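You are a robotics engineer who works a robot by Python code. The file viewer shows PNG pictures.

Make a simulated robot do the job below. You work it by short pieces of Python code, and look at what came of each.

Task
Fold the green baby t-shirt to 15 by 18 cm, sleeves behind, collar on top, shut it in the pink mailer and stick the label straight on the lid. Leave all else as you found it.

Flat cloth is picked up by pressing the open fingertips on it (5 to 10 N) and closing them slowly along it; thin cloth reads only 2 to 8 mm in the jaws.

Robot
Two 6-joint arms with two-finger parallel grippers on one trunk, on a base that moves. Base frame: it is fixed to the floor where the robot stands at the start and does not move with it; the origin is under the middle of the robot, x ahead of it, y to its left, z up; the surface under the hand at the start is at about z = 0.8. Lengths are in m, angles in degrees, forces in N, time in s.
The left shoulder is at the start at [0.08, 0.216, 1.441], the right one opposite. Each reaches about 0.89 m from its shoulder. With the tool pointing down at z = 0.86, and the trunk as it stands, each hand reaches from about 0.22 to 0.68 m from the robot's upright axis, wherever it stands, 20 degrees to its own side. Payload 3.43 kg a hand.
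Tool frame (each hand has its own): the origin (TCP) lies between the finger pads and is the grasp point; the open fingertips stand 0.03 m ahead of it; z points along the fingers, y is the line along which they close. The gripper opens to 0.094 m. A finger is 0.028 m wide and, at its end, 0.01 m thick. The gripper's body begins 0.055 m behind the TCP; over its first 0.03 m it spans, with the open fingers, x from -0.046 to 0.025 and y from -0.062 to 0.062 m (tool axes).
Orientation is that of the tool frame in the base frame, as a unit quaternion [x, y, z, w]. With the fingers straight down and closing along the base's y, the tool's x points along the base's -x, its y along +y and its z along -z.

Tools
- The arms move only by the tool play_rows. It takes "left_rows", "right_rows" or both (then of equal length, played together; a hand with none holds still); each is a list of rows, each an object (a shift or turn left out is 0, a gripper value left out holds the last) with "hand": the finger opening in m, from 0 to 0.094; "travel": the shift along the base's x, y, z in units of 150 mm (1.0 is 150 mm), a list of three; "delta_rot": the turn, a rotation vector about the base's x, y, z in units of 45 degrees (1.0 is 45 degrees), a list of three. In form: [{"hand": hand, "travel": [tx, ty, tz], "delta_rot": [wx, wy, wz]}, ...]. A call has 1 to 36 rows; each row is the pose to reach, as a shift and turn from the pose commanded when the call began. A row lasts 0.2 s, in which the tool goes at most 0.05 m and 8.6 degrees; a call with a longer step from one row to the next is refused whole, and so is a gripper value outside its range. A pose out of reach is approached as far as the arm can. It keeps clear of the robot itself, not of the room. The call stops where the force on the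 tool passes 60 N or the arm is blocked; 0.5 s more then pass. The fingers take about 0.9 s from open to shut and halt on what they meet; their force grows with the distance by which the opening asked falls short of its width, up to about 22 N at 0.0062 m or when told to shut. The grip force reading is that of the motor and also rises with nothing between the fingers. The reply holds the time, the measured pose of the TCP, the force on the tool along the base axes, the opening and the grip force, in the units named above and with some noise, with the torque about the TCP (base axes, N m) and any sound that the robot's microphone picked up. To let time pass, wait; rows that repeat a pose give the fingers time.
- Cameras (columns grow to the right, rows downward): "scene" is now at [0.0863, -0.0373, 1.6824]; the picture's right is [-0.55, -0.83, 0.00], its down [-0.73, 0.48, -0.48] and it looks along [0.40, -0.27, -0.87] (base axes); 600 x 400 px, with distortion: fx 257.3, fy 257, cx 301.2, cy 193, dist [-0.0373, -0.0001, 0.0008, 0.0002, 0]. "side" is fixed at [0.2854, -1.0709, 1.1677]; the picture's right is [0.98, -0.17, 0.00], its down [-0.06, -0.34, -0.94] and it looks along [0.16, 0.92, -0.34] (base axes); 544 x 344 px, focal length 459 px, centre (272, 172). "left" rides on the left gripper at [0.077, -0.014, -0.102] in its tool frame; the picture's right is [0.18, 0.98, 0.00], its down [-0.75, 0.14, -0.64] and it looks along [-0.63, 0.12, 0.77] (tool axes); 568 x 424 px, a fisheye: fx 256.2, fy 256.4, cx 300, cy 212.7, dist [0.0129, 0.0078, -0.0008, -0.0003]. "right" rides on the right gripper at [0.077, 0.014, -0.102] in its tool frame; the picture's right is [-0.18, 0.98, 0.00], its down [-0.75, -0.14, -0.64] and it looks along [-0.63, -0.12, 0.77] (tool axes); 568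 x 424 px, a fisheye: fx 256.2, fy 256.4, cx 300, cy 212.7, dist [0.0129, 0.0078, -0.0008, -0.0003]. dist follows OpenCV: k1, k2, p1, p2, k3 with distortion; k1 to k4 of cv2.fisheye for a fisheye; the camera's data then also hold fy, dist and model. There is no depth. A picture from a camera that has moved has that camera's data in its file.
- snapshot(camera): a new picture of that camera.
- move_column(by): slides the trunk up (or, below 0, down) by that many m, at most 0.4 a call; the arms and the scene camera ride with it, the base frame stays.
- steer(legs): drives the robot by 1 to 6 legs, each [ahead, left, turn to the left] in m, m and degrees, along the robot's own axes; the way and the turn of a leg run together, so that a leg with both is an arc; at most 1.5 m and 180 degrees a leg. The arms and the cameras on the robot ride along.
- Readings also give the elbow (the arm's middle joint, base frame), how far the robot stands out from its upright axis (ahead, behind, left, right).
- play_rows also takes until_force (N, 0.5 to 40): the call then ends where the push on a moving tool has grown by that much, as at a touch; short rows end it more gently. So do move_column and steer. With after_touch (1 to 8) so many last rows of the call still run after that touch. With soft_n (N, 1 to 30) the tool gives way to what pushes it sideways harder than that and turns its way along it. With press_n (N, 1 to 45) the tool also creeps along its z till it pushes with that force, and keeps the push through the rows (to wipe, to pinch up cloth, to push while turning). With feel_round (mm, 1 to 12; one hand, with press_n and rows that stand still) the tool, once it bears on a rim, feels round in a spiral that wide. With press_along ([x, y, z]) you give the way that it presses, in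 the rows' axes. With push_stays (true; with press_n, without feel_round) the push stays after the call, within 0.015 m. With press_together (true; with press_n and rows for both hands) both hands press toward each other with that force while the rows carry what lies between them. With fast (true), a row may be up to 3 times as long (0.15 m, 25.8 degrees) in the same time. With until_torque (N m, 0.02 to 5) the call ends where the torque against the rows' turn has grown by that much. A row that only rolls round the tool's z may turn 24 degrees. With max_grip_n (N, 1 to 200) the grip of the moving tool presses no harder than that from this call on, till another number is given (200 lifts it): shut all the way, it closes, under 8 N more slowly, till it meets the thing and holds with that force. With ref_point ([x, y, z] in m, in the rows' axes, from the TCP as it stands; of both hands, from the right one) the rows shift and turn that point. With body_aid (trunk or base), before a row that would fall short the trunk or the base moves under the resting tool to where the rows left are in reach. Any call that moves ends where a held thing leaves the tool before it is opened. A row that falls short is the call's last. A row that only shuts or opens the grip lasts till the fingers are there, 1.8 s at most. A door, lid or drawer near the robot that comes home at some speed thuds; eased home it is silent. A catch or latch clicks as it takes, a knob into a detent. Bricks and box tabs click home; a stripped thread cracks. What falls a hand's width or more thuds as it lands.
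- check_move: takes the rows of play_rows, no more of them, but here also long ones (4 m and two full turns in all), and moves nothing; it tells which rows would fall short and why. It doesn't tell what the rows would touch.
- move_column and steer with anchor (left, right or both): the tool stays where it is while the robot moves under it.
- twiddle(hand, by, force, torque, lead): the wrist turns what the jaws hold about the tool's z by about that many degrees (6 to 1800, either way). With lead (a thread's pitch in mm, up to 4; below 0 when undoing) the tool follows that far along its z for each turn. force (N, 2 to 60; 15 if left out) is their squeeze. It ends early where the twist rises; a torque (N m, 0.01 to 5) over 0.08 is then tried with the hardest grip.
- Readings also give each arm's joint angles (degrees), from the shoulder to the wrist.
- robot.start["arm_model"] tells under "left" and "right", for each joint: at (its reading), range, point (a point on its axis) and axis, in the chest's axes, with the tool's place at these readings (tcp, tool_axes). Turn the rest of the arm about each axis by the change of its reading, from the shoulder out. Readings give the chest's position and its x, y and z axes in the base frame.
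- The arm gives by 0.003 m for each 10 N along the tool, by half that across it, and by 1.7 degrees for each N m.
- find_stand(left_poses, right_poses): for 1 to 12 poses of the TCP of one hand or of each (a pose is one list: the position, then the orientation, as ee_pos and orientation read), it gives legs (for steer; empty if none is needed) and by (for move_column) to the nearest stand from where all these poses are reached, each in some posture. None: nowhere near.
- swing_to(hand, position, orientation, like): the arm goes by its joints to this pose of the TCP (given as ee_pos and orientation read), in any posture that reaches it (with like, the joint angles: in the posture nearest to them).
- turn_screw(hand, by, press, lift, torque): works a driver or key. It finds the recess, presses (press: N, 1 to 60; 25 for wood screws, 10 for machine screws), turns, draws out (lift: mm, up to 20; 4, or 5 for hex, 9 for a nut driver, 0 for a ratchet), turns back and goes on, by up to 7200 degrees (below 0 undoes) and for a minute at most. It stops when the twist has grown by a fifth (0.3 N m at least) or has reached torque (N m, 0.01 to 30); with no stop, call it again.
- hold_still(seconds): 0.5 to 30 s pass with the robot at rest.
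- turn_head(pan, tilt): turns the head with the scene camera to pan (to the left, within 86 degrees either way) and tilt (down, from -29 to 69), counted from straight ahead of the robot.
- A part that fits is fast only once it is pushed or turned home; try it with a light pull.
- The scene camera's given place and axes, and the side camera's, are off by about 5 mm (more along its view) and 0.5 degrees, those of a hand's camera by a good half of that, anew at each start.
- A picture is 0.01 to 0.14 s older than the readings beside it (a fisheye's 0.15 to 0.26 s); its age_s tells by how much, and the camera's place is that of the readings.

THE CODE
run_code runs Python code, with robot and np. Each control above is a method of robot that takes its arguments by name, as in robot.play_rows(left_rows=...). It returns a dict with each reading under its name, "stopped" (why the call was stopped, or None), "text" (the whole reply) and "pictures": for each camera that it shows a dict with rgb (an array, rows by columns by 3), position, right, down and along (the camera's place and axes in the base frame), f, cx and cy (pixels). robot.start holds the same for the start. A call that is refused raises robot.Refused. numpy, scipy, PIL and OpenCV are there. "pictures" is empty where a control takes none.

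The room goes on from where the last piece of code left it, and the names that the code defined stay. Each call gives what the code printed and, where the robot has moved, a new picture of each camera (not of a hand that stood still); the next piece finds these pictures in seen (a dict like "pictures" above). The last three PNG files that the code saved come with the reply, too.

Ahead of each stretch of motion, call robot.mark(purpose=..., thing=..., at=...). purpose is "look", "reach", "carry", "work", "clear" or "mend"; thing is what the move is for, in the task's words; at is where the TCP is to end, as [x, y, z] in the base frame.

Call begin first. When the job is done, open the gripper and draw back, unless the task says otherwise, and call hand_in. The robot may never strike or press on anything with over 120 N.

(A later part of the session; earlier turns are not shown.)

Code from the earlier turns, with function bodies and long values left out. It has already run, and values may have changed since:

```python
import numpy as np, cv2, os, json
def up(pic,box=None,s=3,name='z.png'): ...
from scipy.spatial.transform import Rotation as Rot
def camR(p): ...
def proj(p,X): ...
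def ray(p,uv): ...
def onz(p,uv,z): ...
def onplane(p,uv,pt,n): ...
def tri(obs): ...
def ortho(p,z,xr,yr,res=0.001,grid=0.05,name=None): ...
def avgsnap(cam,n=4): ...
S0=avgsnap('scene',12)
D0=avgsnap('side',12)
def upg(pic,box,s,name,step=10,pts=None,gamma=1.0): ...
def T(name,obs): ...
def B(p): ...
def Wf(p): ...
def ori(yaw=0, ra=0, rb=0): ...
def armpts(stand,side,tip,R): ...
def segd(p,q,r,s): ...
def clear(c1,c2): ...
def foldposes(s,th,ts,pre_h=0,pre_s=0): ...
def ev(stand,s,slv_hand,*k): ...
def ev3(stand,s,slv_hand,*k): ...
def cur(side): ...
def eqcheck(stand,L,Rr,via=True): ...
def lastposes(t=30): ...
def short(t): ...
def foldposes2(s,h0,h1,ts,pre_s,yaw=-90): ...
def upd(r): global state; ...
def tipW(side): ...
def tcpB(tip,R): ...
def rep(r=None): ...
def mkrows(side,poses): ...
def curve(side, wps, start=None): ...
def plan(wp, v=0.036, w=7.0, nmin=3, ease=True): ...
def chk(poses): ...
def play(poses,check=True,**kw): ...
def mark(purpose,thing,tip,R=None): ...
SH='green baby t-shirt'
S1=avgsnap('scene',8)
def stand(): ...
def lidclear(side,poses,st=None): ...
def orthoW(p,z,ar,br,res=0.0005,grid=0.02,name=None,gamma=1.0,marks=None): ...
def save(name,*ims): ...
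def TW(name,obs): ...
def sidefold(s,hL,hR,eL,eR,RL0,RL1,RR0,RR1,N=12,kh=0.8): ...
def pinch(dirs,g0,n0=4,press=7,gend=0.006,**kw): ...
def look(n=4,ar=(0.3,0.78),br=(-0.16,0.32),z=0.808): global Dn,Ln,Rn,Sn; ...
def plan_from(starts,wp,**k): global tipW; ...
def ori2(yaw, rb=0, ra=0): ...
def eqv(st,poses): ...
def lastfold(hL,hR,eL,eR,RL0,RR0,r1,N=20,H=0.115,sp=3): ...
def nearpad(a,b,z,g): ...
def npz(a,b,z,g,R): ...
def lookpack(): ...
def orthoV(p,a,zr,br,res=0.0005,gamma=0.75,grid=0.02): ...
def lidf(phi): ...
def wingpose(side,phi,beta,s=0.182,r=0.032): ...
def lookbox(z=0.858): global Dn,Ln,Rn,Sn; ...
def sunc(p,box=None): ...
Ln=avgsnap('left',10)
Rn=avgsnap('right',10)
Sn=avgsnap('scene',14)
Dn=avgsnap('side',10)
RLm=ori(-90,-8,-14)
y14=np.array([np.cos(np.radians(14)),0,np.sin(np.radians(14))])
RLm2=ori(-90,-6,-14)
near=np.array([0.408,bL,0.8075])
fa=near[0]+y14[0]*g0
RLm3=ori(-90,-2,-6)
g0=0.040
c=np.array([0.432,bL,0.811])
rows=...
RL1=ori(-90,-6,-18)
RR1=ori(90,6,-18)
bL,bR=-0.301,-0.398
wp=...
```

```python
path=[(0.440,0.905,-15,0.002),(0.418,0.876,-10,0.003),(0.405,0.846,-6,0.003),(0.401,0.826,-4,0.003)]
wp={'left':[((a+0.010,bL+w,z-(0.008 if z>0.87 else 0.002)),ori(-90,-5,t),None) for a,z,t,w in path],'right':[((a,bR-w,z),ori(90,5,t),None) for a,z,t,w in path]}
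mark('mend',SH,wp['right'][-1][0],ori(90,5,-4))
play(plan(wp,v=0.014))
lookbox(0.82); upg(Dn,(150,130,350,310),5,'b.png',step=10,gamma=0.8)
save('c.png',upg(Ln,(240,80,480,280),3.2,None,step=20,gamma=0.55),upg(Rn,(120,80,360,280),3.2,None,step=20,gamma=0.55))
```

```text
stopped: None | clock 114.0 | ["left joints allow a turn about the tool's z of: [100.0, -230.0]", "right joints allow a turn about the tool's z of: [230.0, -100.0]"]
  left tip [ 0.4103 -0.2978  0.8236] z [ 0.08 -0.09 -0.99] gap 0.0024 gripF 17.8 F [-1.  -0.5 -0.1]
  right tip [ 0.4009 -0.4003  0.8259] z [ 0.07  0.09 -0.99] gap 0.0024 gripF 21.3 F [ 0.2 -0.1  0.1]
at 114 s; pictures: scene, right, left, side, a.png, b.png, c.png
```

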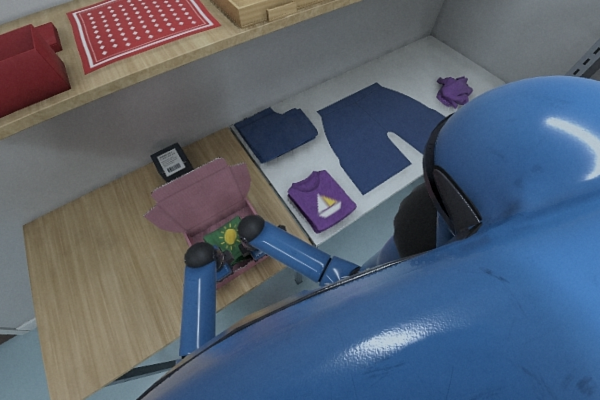

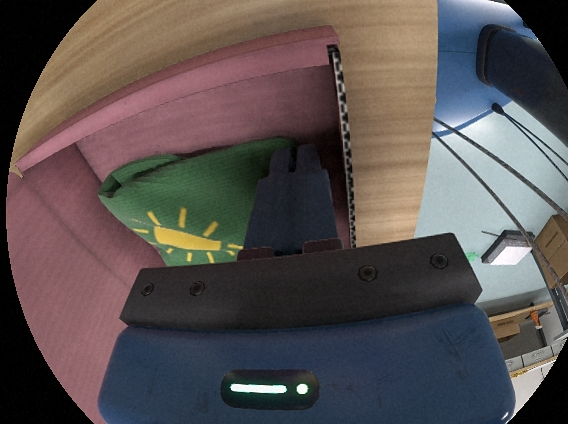

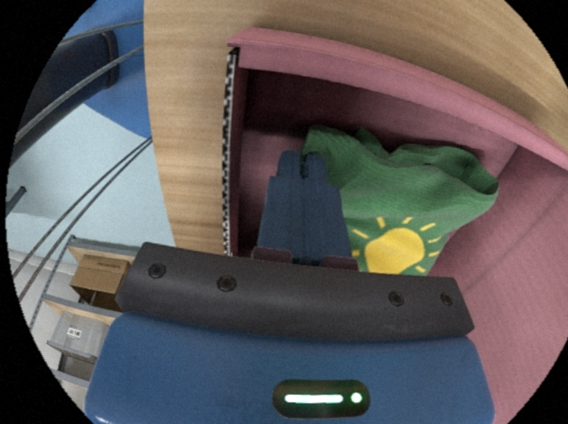

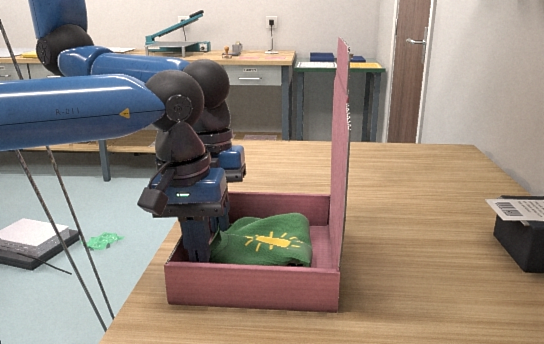

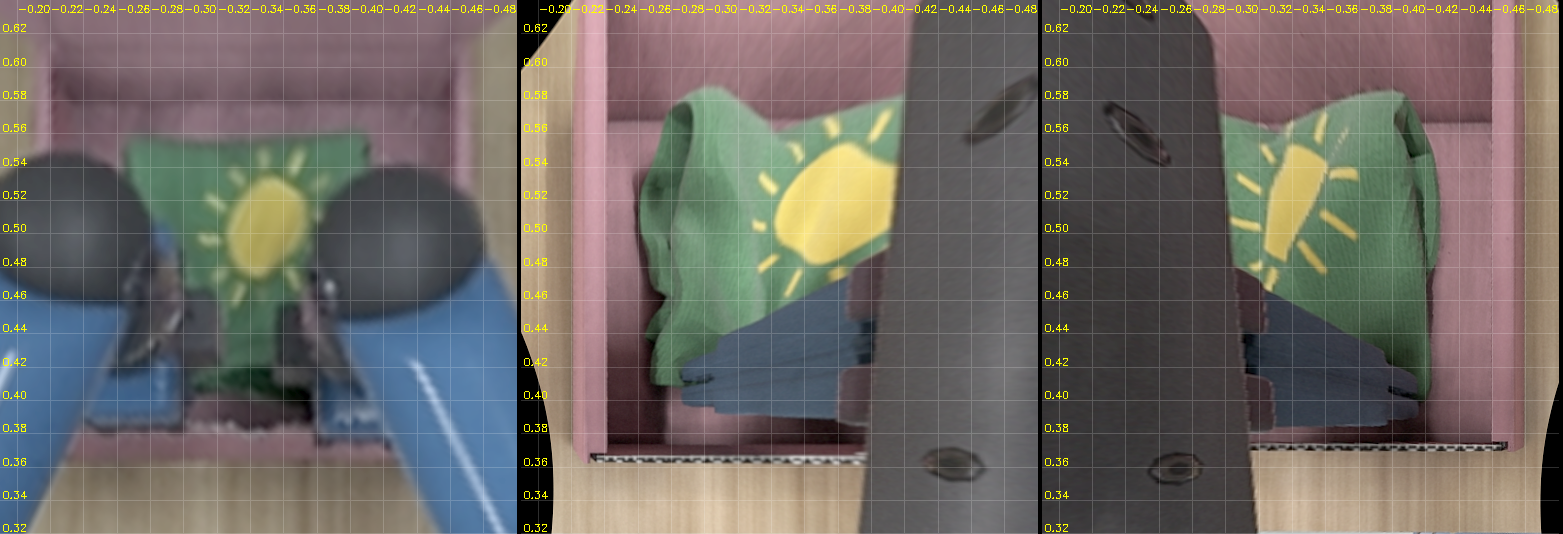

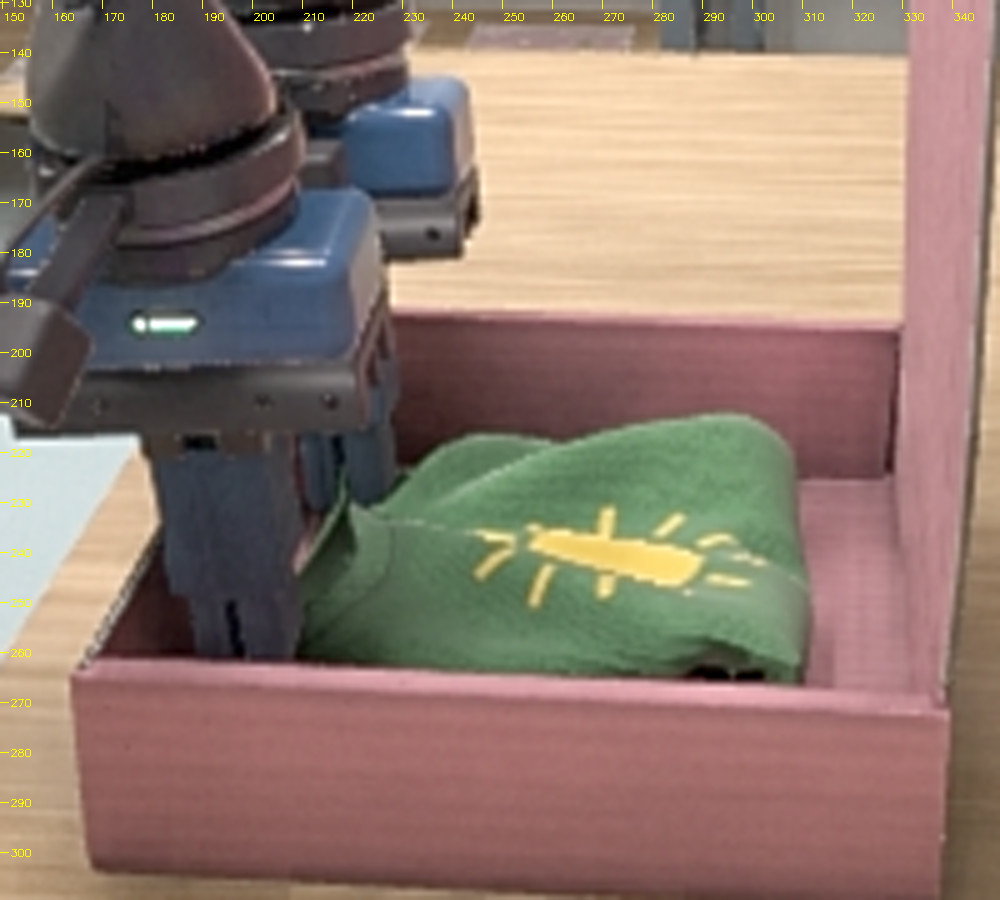

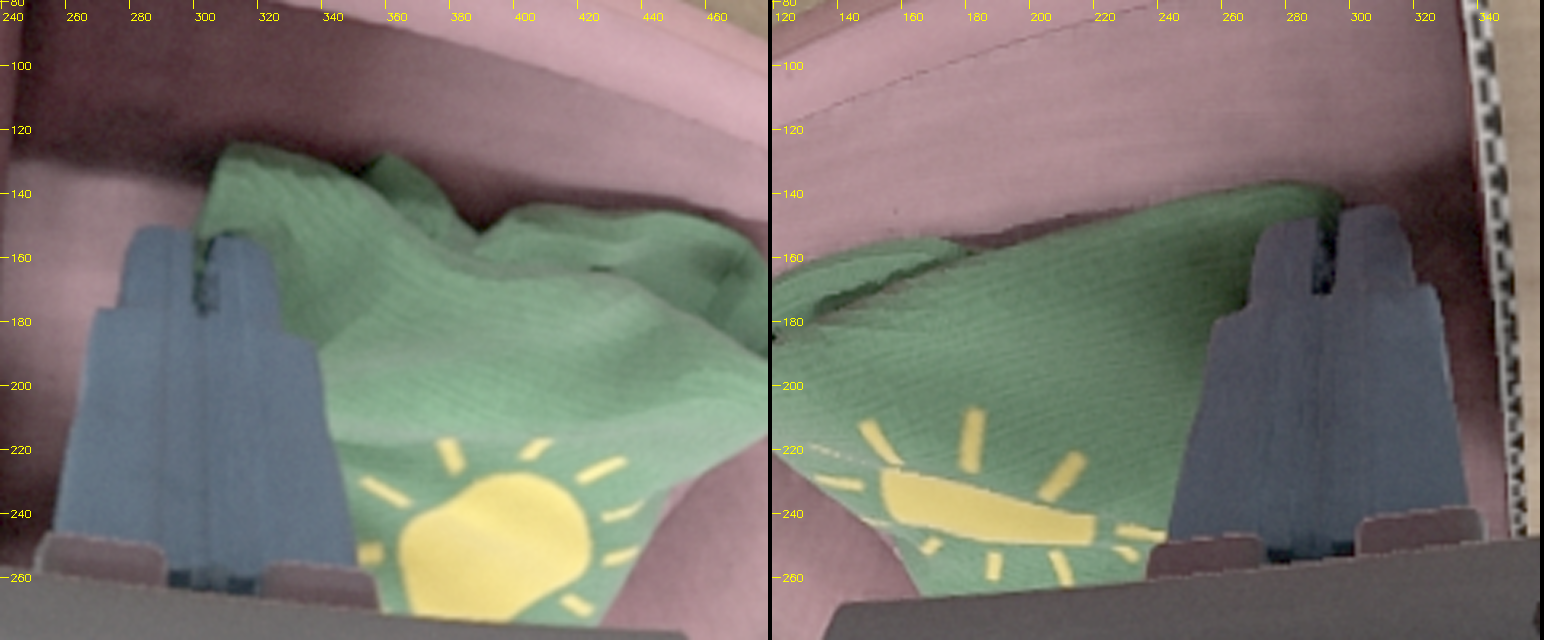

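```python
hL,RL0=tipW('left'); hR,RR0=tipW('right')
def rel(h,R): return [(h+[0.003,0,-0.002],R,0.010),(h+[0.006,0,-0.002],R,0.016),(h+[0.006,0,-0.002],R,0.020),(h+[0.006,0,0.010],R,0.02),(h+[0.008,0,0.028],R,0.02)]
p1={'left':rel(hL,RL0),'right':rel(hR,RR0)}
ps=plan_from(p1,{'left':[((0.44,-0.283,0.885),ori(-90,-5,-4),0.012)],'right':[((0.44,-0.408,0.885),ori(90,5,-4),0.012)]},v=0.022)
mark('clear',SH,(0.44,-0.408,0.885),ori(90,5,-4))
play(ps)
lookbox(0.82); upg(Dn,(150,130,350,310),5,'b.png',step=10,gamma=0.8)
save('c.png',upg(Ln,(210,70,450,270),3.2,None,step=20,gamma=0.55),upg(Rn,(150,70,390,270),3.2,None,step=20,gamma=0.55))
```

```text
stopped: None | clock 116.3 | ["left joints allow a turn about the tool's z of: [100.0, -240.0]", "right joints allow a turn about the tool's z of: [230.0, -100.0]"]
  left tip [ 0.4405 -0.2834  0.8848] z [ 0.07 -0.08 -0.99] gap 0.0136 gripF 0.0 F [-1.9  0.1 -0.1]
  right tip [ 0.4403 -0.4091  0.8848] z [ 0.07  0.09 -0.99] gap 0.0129 gripF 0.1 F [ 0.2  0.5 -1. ]
at 116 s; pictures: scene, right, left, side, a.png, b.png, c.png
```

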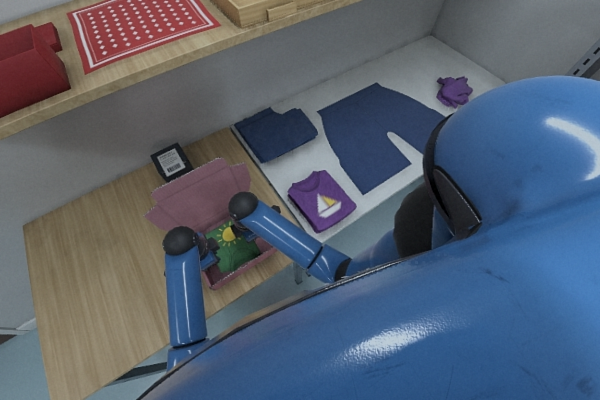

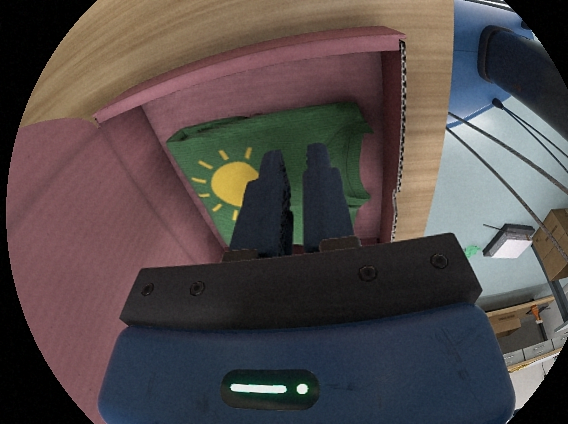

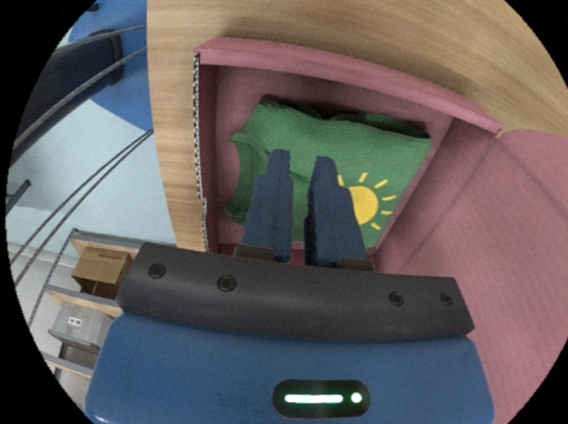

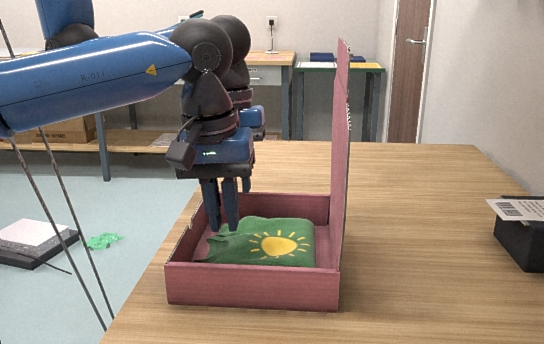

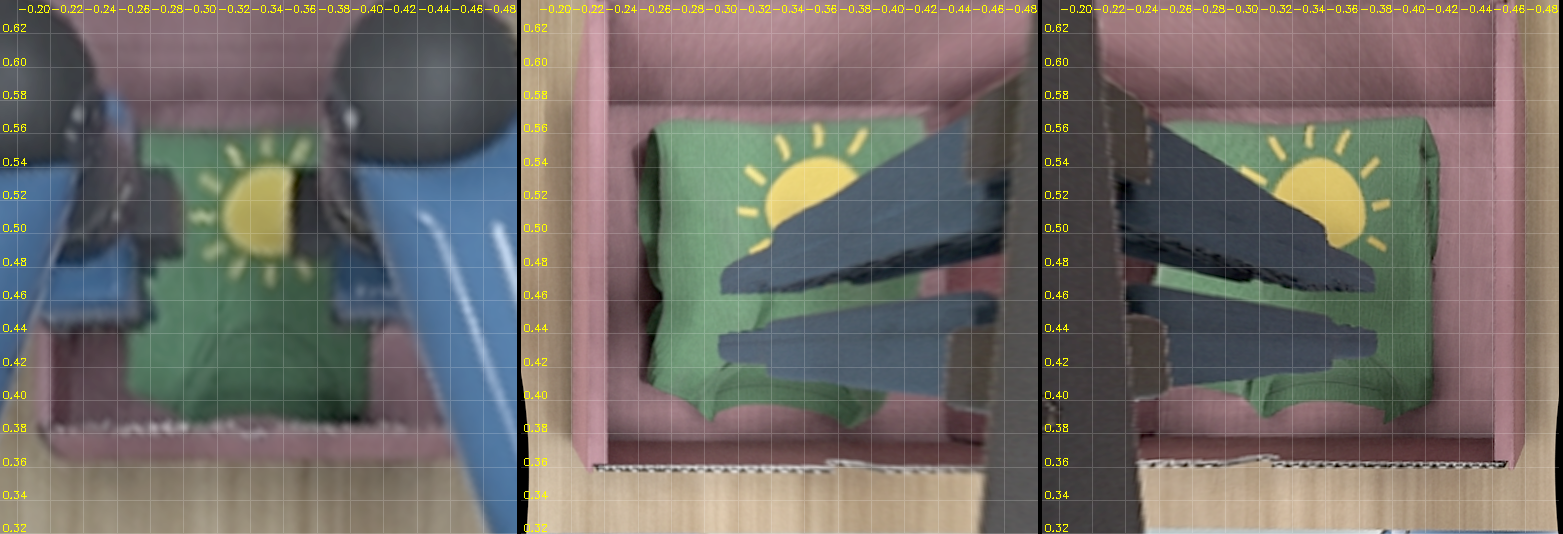

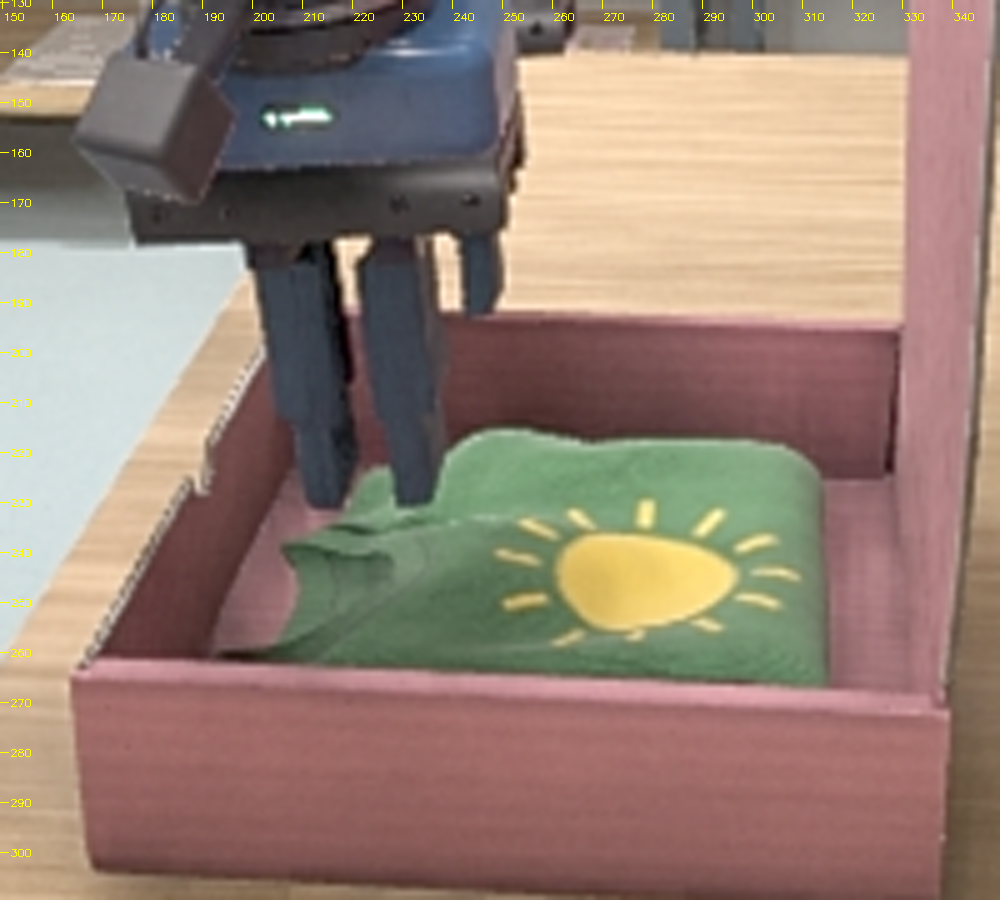

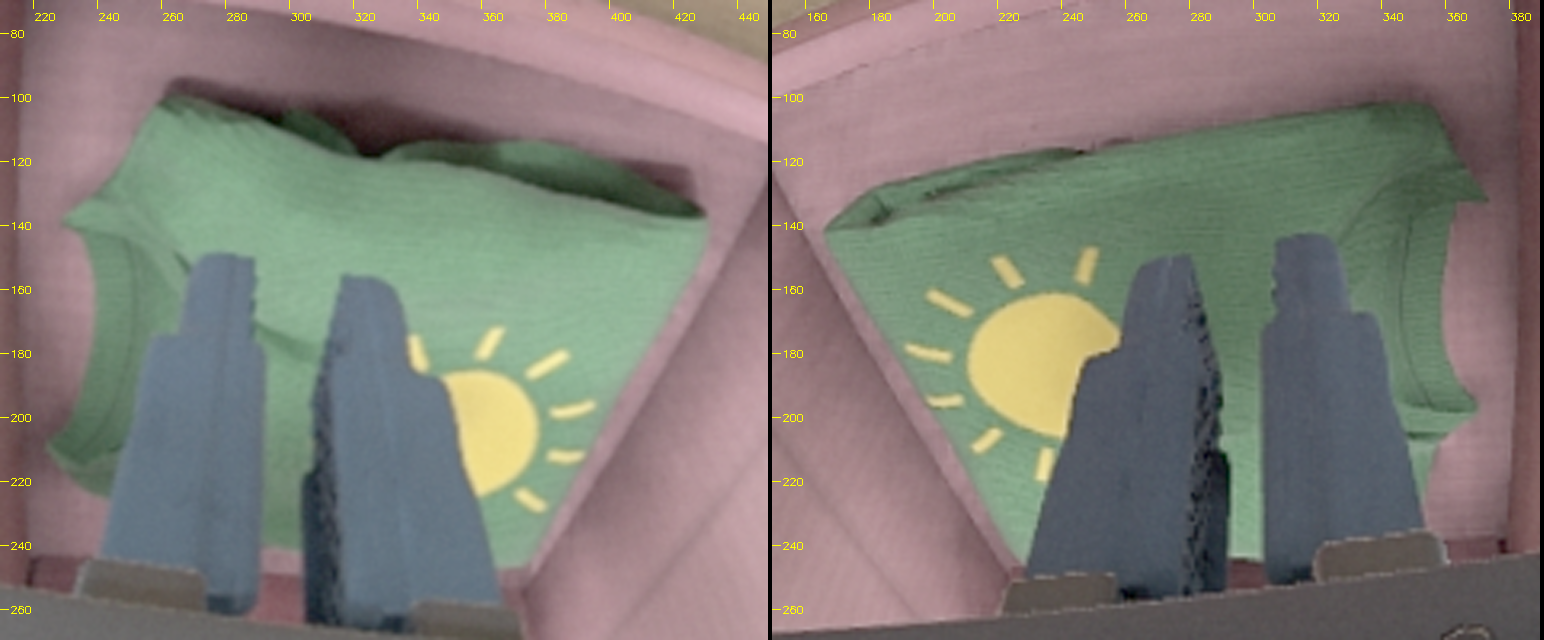

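```python
TW('hpsL',[(Ln,(229,138)),(Rn,(370,197))])
TW('hpsR',[(Ln,(224,209)),(Rn,(374,133)),(Dn,(192.5,260.5))])
TW('far R',[(Rn,(166,141)),(Ln,(373,248))])
print('far edge by side cam',[Wf(onplane(Dn,uv,B([0,b,0]),B([0,1,0]))) for uv,b in (((314,232),-0.275),((315,260),-0.40))])
print('far L',Wf(onz(Ln,(431,138),0.822)),'far R',Wf(onz(Rn,(166,141),0.822)))
print('left edge',[Wf(onz(Ln,uv,0.812))[1].round(4) for uv in ((260,100),(302,105),(380,114))],'right edge',[Wf(onz(Rn,uv,0.812))[1].round(4) for uv in ((350,102),(235,116),(190,126))])
save('a.png',orthoV(Ln,0.588,(0.79,1.15),(-0.40,-0.16)),orthoV(Rn,0.588,(0.79,1.15),(-0.54,-0.30)))
```

```text
hpsL [ 0.3867 -0.3107  0.8062] [array([1.3, 0. ]), array([1.1, 0. ])]
hpsR [ 0.3839 -0.3912  0.8159] [array([1.1, 0.2]), array([1. , 0.8]), array([-0.4,  0.4])]
far R [ 0.5629 -0.4231  0.8279] [array([-0.7,  0.5]), array([-0.5, -0.3])]
far edge by side cam [array([ 0.5615, -0.275 ,  0.8103]), array([ 0.5618, -0.4   ,  0.8315])]
far L [ 0.5628 -0.2688  0.822 ] far R [ 0.5667 -0.4209  0.822 ]
left edge [np.float64(-0.2695), np.float64(-0.2689), np.float64(-0.263)] right edge [np.float64(-0.4201), np.float64(-0.4239), np.float64(-0.4249)]
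at 116 s; pictures: a.png
```

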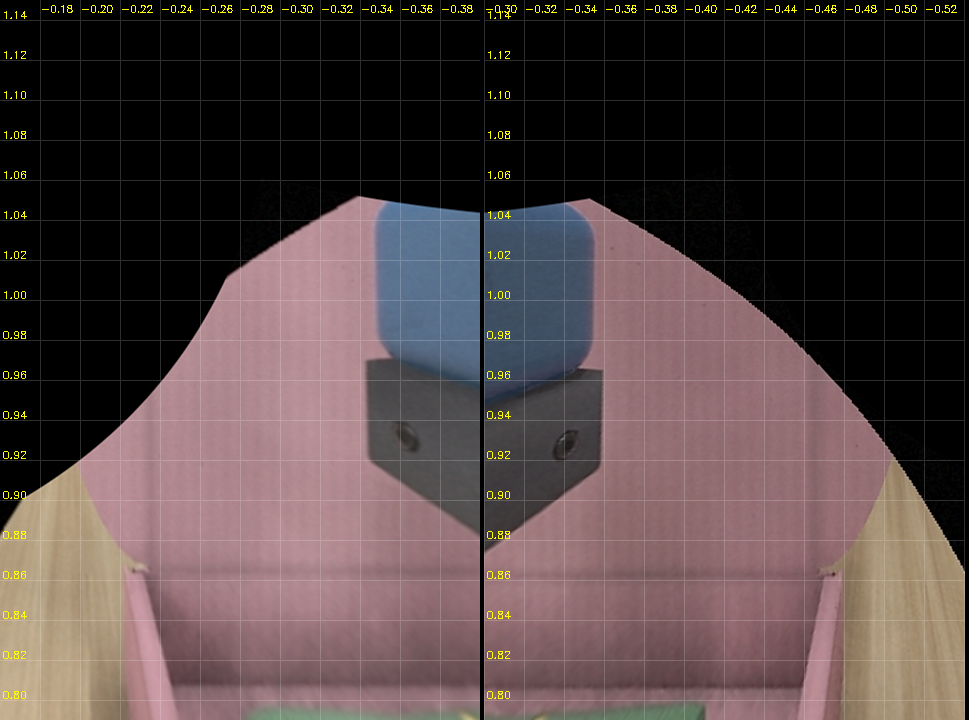

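```python
save('a.png',upg(S0,(0,30,120,130),5,None,step=10,gamma=0.7),upg(S1,(0,30,120,130),5,None,step=10,gamma=0.7))
TW('shelf corner top',[(S0,(33,77.5)),(S1,(16,106))])
HA,HZ=0.5885,0.862; WB={'left':-0.2365,'right':-0.4625}; BC=-0.3495
def wingpose(side,phi,beta,s=0.180,r=0.032,lean=0):
    es,n=lidf(phi); b=np.radians(beta); w=np.cos(b)*np.array([0,1. if side=='left' else -1.,0])+np.sin(b)*n
    z=-es; R=Rot.from_matrix(np.c_[w,np.cross(z,w),z])*Rot.from_euler('y',lean,degrees=True); return np.array([HA,WB[side],HZ])+s*es+r*w,R
dz=0.05
wp={}
for s,sg in (('left',1),('right',-1)):
    p,R=wingpose(s,90,0,r=0.080); d=np.array([0,0,-dz])
    wp[s]=[(np.array([0.475,BC+sg*0.125,0.935]),ori(-90*sg,-5*sg,-14),0.025),(p+d+[-0.055,0,-0.008],ori(-90*sg,-2*sg,-10),0.036),(p+d,R,0.04)]
ps=plan(wp); print(len(ps['left']),chk(ps))
```

```text
shelf corner top [0.645  0.3302 1.3886] [array([ 0., -0.]), array([-0., -0.])]
9 every row is in reach
at 116 s; pictures: scene, side, a.png
```

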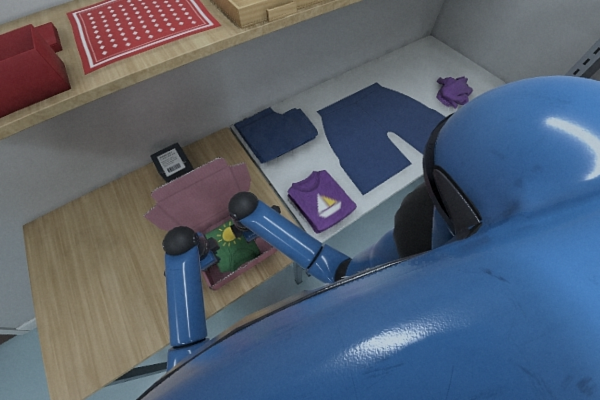

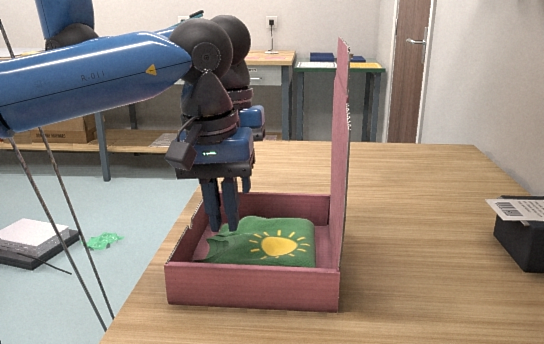

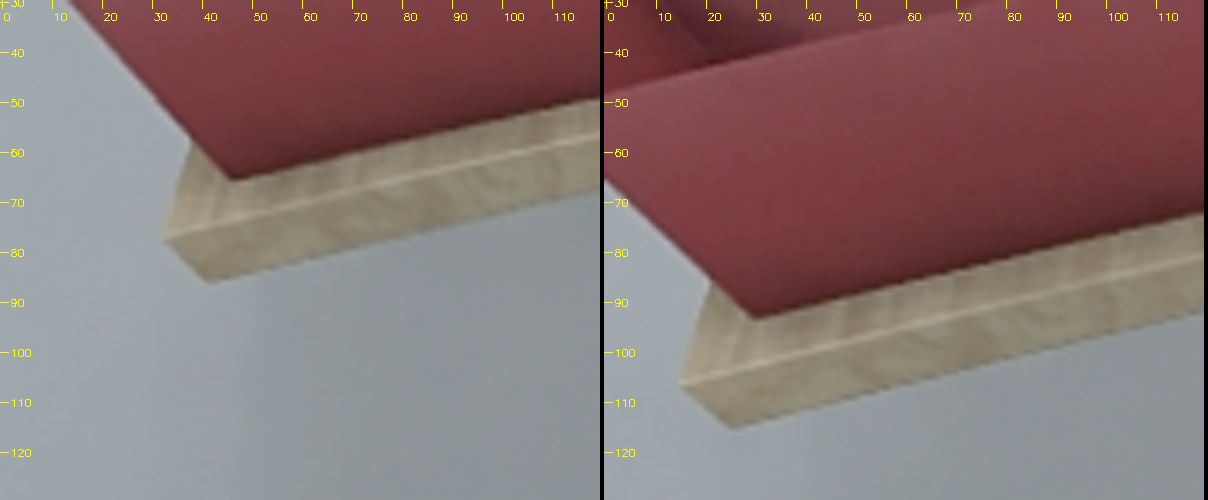

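```python
BX='pink mailer'
p,R=wingpose('right',90,0); mark('reach',BX,p,R)
play(ps)
r=upd(robot.move_column(by=dz)); rep(r); print(stand())
def looklid():
    global Ln,Rn,Sn,Dn
    Ln=avgsnap('left',4); Rn=avgsnap('right',4); Sn=avgsnap('scene',6); Dn=avgsnap('side',4)
looklid()
save('a.png',upg(Ln,(180,0,420,280),3.2,None,step=20,gamma=0.65,pts=[[B([HA,WB['left'],z]) for z in np.linspace(0.862,1.07,12)],[B([HA,WB['left']+0.052,z]) for z in np.linspace(0.96,1.05,6)]]),
     upg(Rn,(180,0,420,280),3.2,None,step=20,gamma=0.65,pts=[[B([HA,WB['right'],z]) for z in np.linspace(0.862,1.07,12)],[B([HA,WB['right']-0.052,z]) for z in np.linspace(0.96,1.05,6)]]))
```

```text
stopped: None | clock 119.4 | ["left joints allow a turn about the tool's z of: [80.0, -260.0]", "right joints allow a turn about the tool's z of: [260.0, -80.0]"]
  left tip [ 0.5893 -0.1559  0.9914] z [-0.01 -0.   -1.  ] gap 0.0385 gripF 0.1 F [-0.2 -0.4  0.5]
  right tip [ 0.5895 -0.5422  0.9913] z [-0. -0. -1.] gap 0.0399 gripF 0.0 F [-0.2  0.3 -0.6]
stopped: None | clock 120.6 | []
  left tip [ 0.5896 -0.1557  1.0406] z [-0.01 -0.   -1.  ] gap 0.0385 gripF 0.0 F [-0.9 -0.5 -0.6]
  right tip [ 0.5898 -0.5416  1.0405] z [-0. -0. -1.] gap 0.0399 gripF 0.0 F [ 0.4 -0.4  1. ]
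(np.float64(0.016715326744902562), np.float64(-0.3478440711753057), -0.8000000000000007, 1.5065)
at 121 s; pictures: scene, right, left, side, a.png
```

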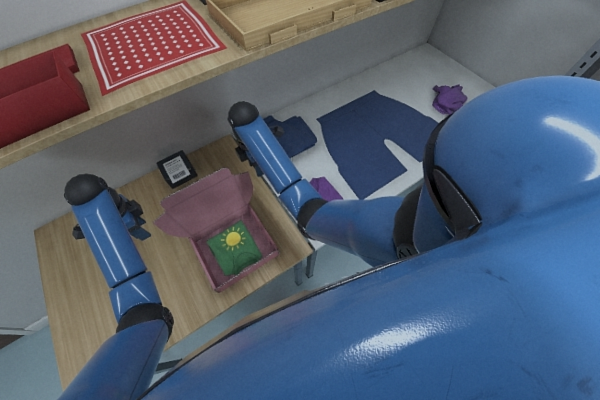

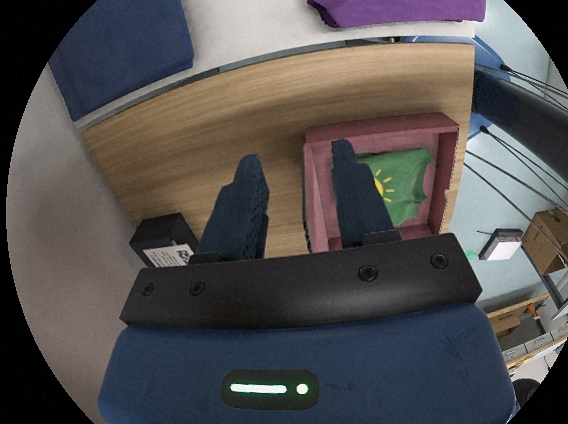

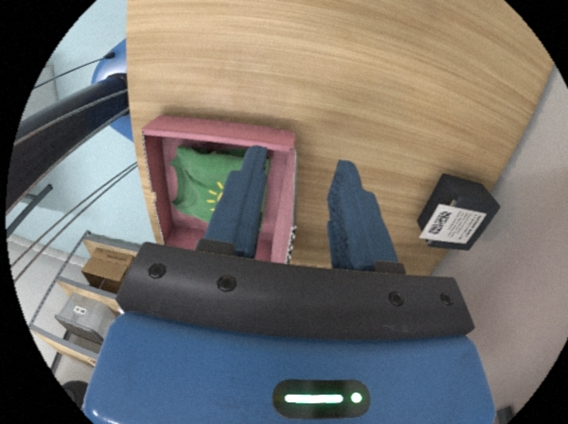

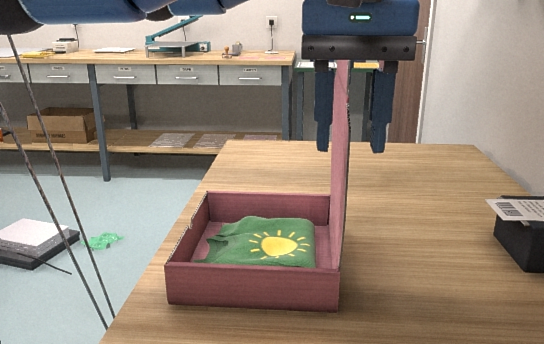

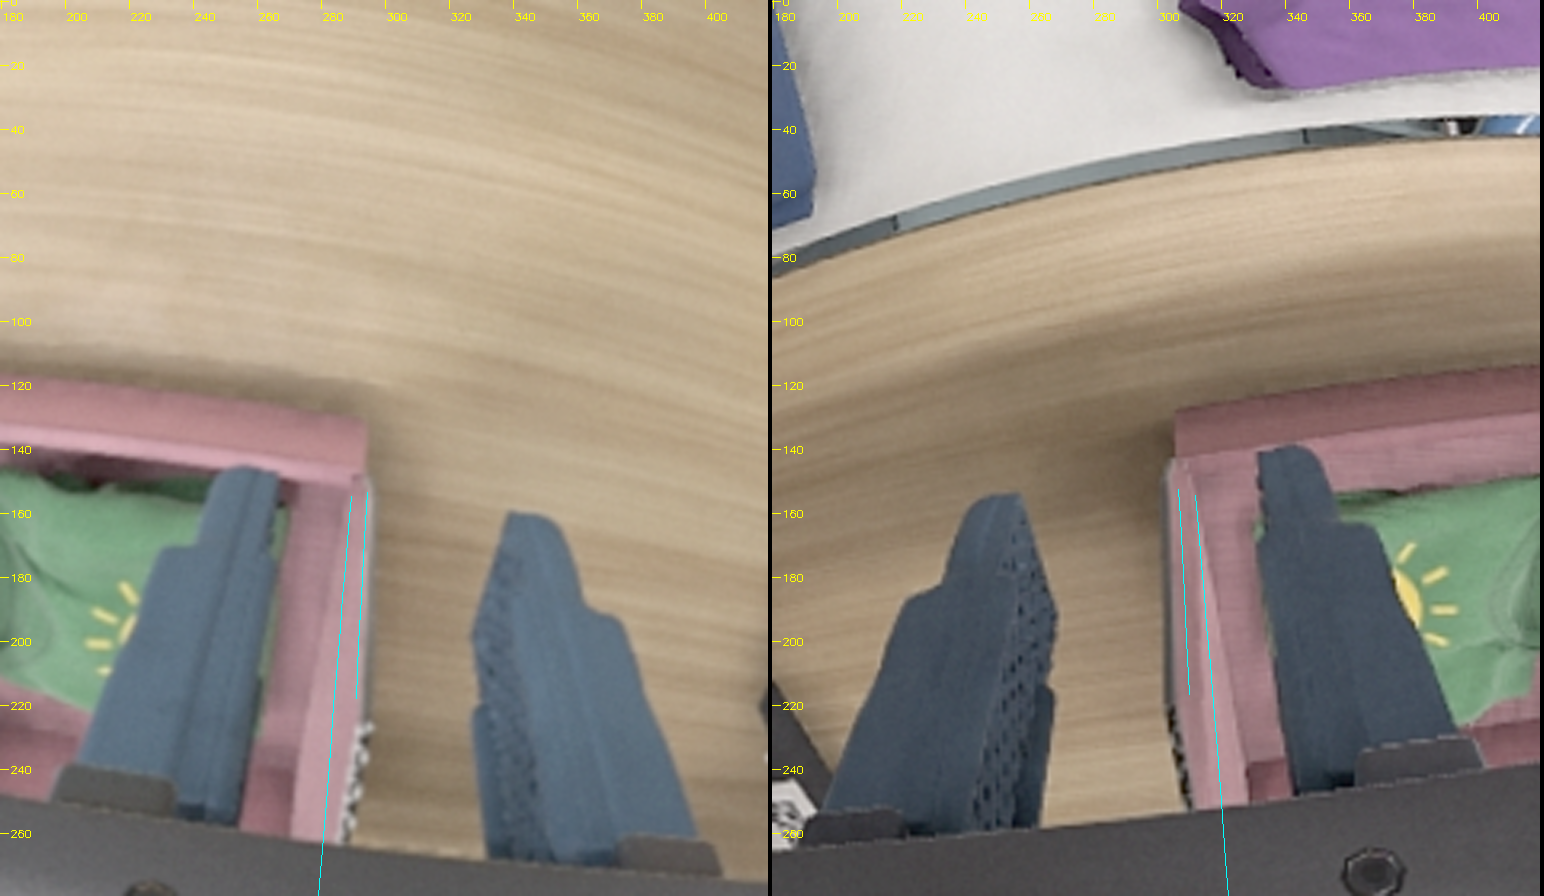

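```python
save('a.png',upg(Ln,(130,105,320,275),4.2,None,step=20,gamma=0.65),upg(Rn,(285,100,475,270),4.2,None,step=20,gamma=0.65))
upg(Sn,(145,140,295,300),7,'b.png',step=10,gamma=0.65)
TW('wing R tip',[(Rn,(304,220)),(D0,(348.5,130))])
TW('wing L tip',[(Ln,(294,226)),(D0,(333.5,82))])
print('L tip on z',Wf(onz(Ln,(294,226),1.05)),'R',Wf(onz(Rn,(304,220),1.05)))
print('box back-left foot',Wf(onz(Ln,(294,131),0.80)),'back-right foot',Wf(onz(Rn,(305.5,128),0.80)))
save('c.png',orthoW(Sn,0.82,(0.34,0.62),(-0.49,-0.21),0.0004,gamma=0.7,grid=0.02))
```

```text
wing R tip [ 0.5902 -0.5116  1.0491] [array([ 3.9, -0.6]), array([ 2.5, -0.1])]
wing L tip [ 0.5894 -0.1935  1.0469] [array([-4.1, -1.1]), array([ 1.7, -0.3])]
L tip on z [ 0.5918 -0.1912  1.05  ] R [ 0.5926 -0.5124  1.05  ]
box back-left foot [ 0.5915 -0.2263  0.8   ] back-right foot [ 0.5928 -0.4775  0.8   ]
at 121 s; pictures: a.png, b.png, c.png
```

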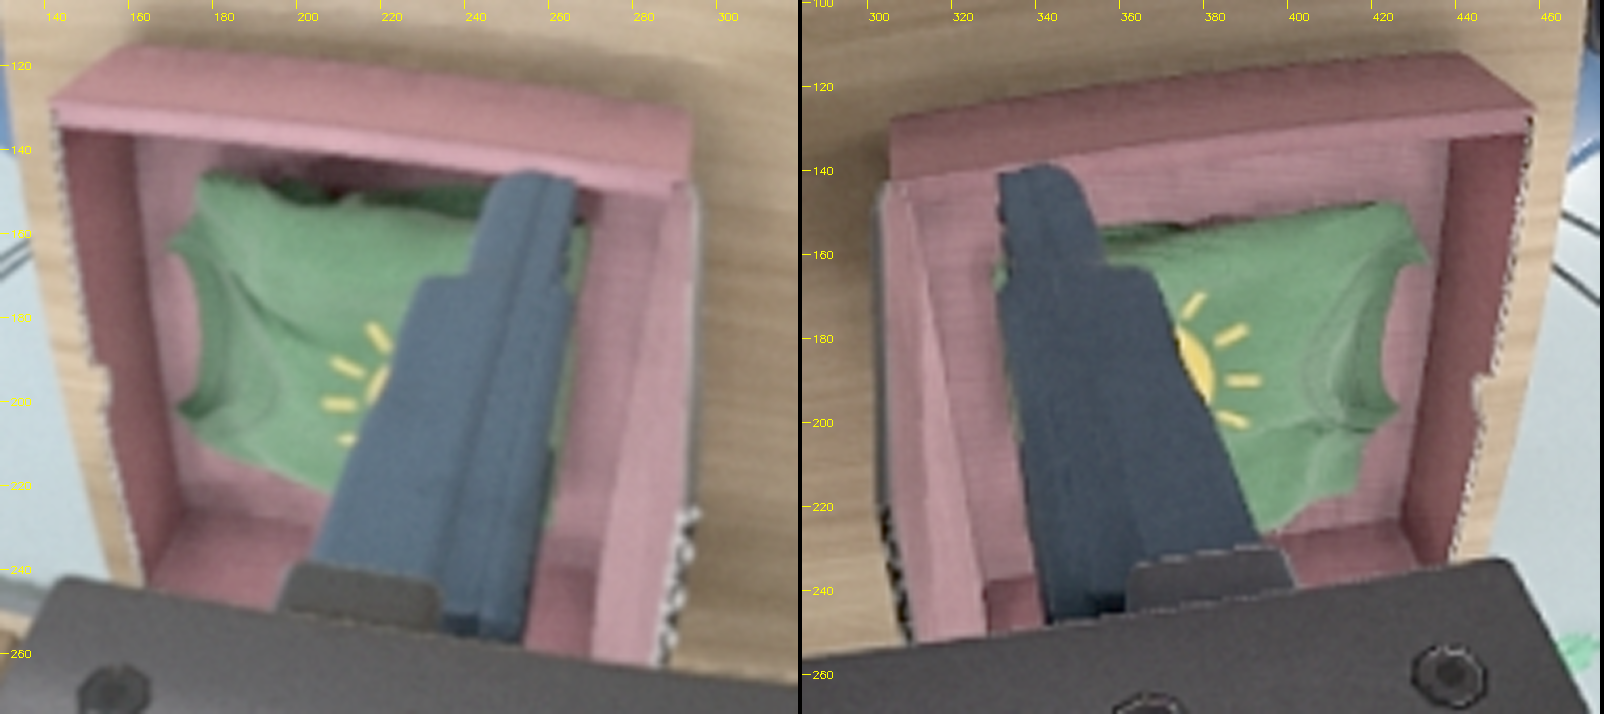

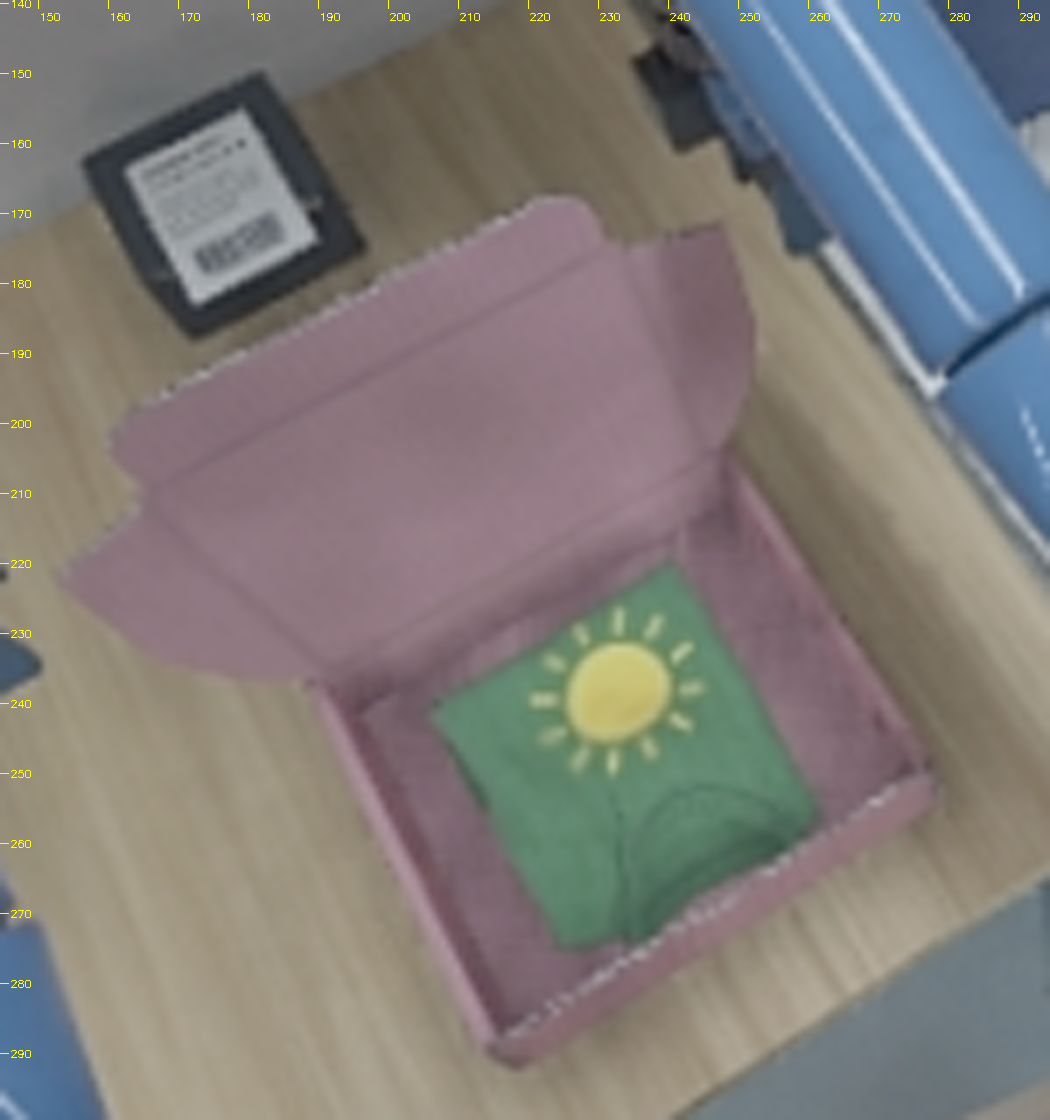

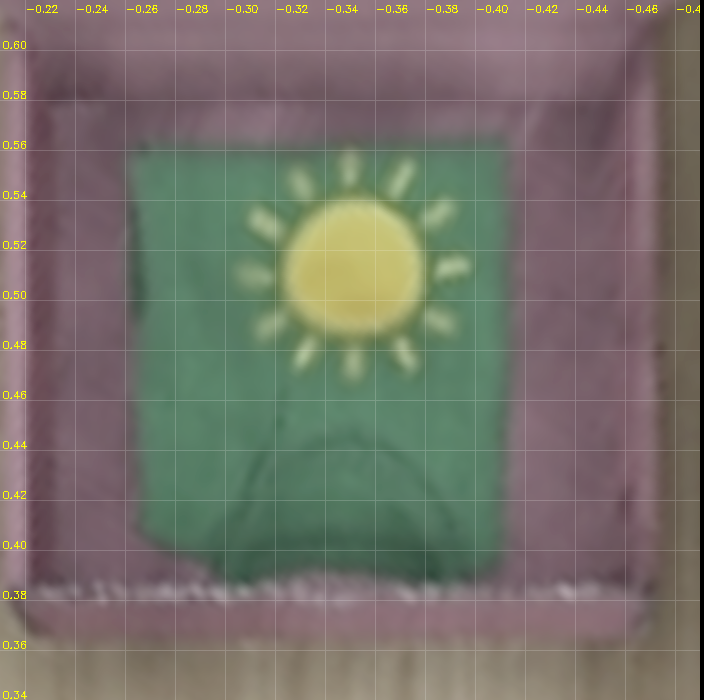

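```python
HA,HZ=0.591,0.862; WB={'left':-0.2395,'right':-0.4645}; BC=-0.352
WK=dict(s=0.183,r=0.030,lean=-6)
wp={s:[(wingpose(s,90,0,s=0.181,r=0.05,lean=-4)+(0.028,)),(wingpose(s,90,0,**WK)+(0.014,))] for s in ('left','right')}
p1=plan(wp,v=0.02)
for s in p1:
    p,R=wingpose(s,90,0,**WK); p1[s]+=[(p,R,0.006),(p,R,0.006)]
fold={s:[wingpose(s,90,b,**WK)+(None,) for b in [3,8]+list(np.linspace(15,115,14))+[120,122]] for s in p1}
t=chk({s:p1[s]+fold[s] for s in p1}); print(t)
if 'fall short' not in t:
    play(p1); looklid()
    save('a.png',upg(Ln,(220,100,380,270),4,None,step=20,gamma=0.65),upg(Rn,(220,100,380,270),4,None,step=20,gamma=0.65))
    upg(Dn,(290,20,400,200),5,'b.png',step=10)
```

```text
every row is in reach
stopped: None | clock 123.3 | ["left joints allow a turn about the tool's z of: [90.0, -250.0]", "right joints allow a turn about the tool's z of: [250.0, -90.0]"]
  left tip [ 0.59   -0.2097  1.0462] z [ 0.   -0.1  -0.99] gap 0.0053 gripF 0.2 F [-0.5  1.4 -1.1]
  right tip [ 0.5901 -0.495   1.0464] z [-0.01  0.11 -0.99] gap 0.0059 gripF 0.0 F [ 1.2 -0.3 -0.4]
at 123 s; pictures: scene, right, left, side, a.png, b.png
```

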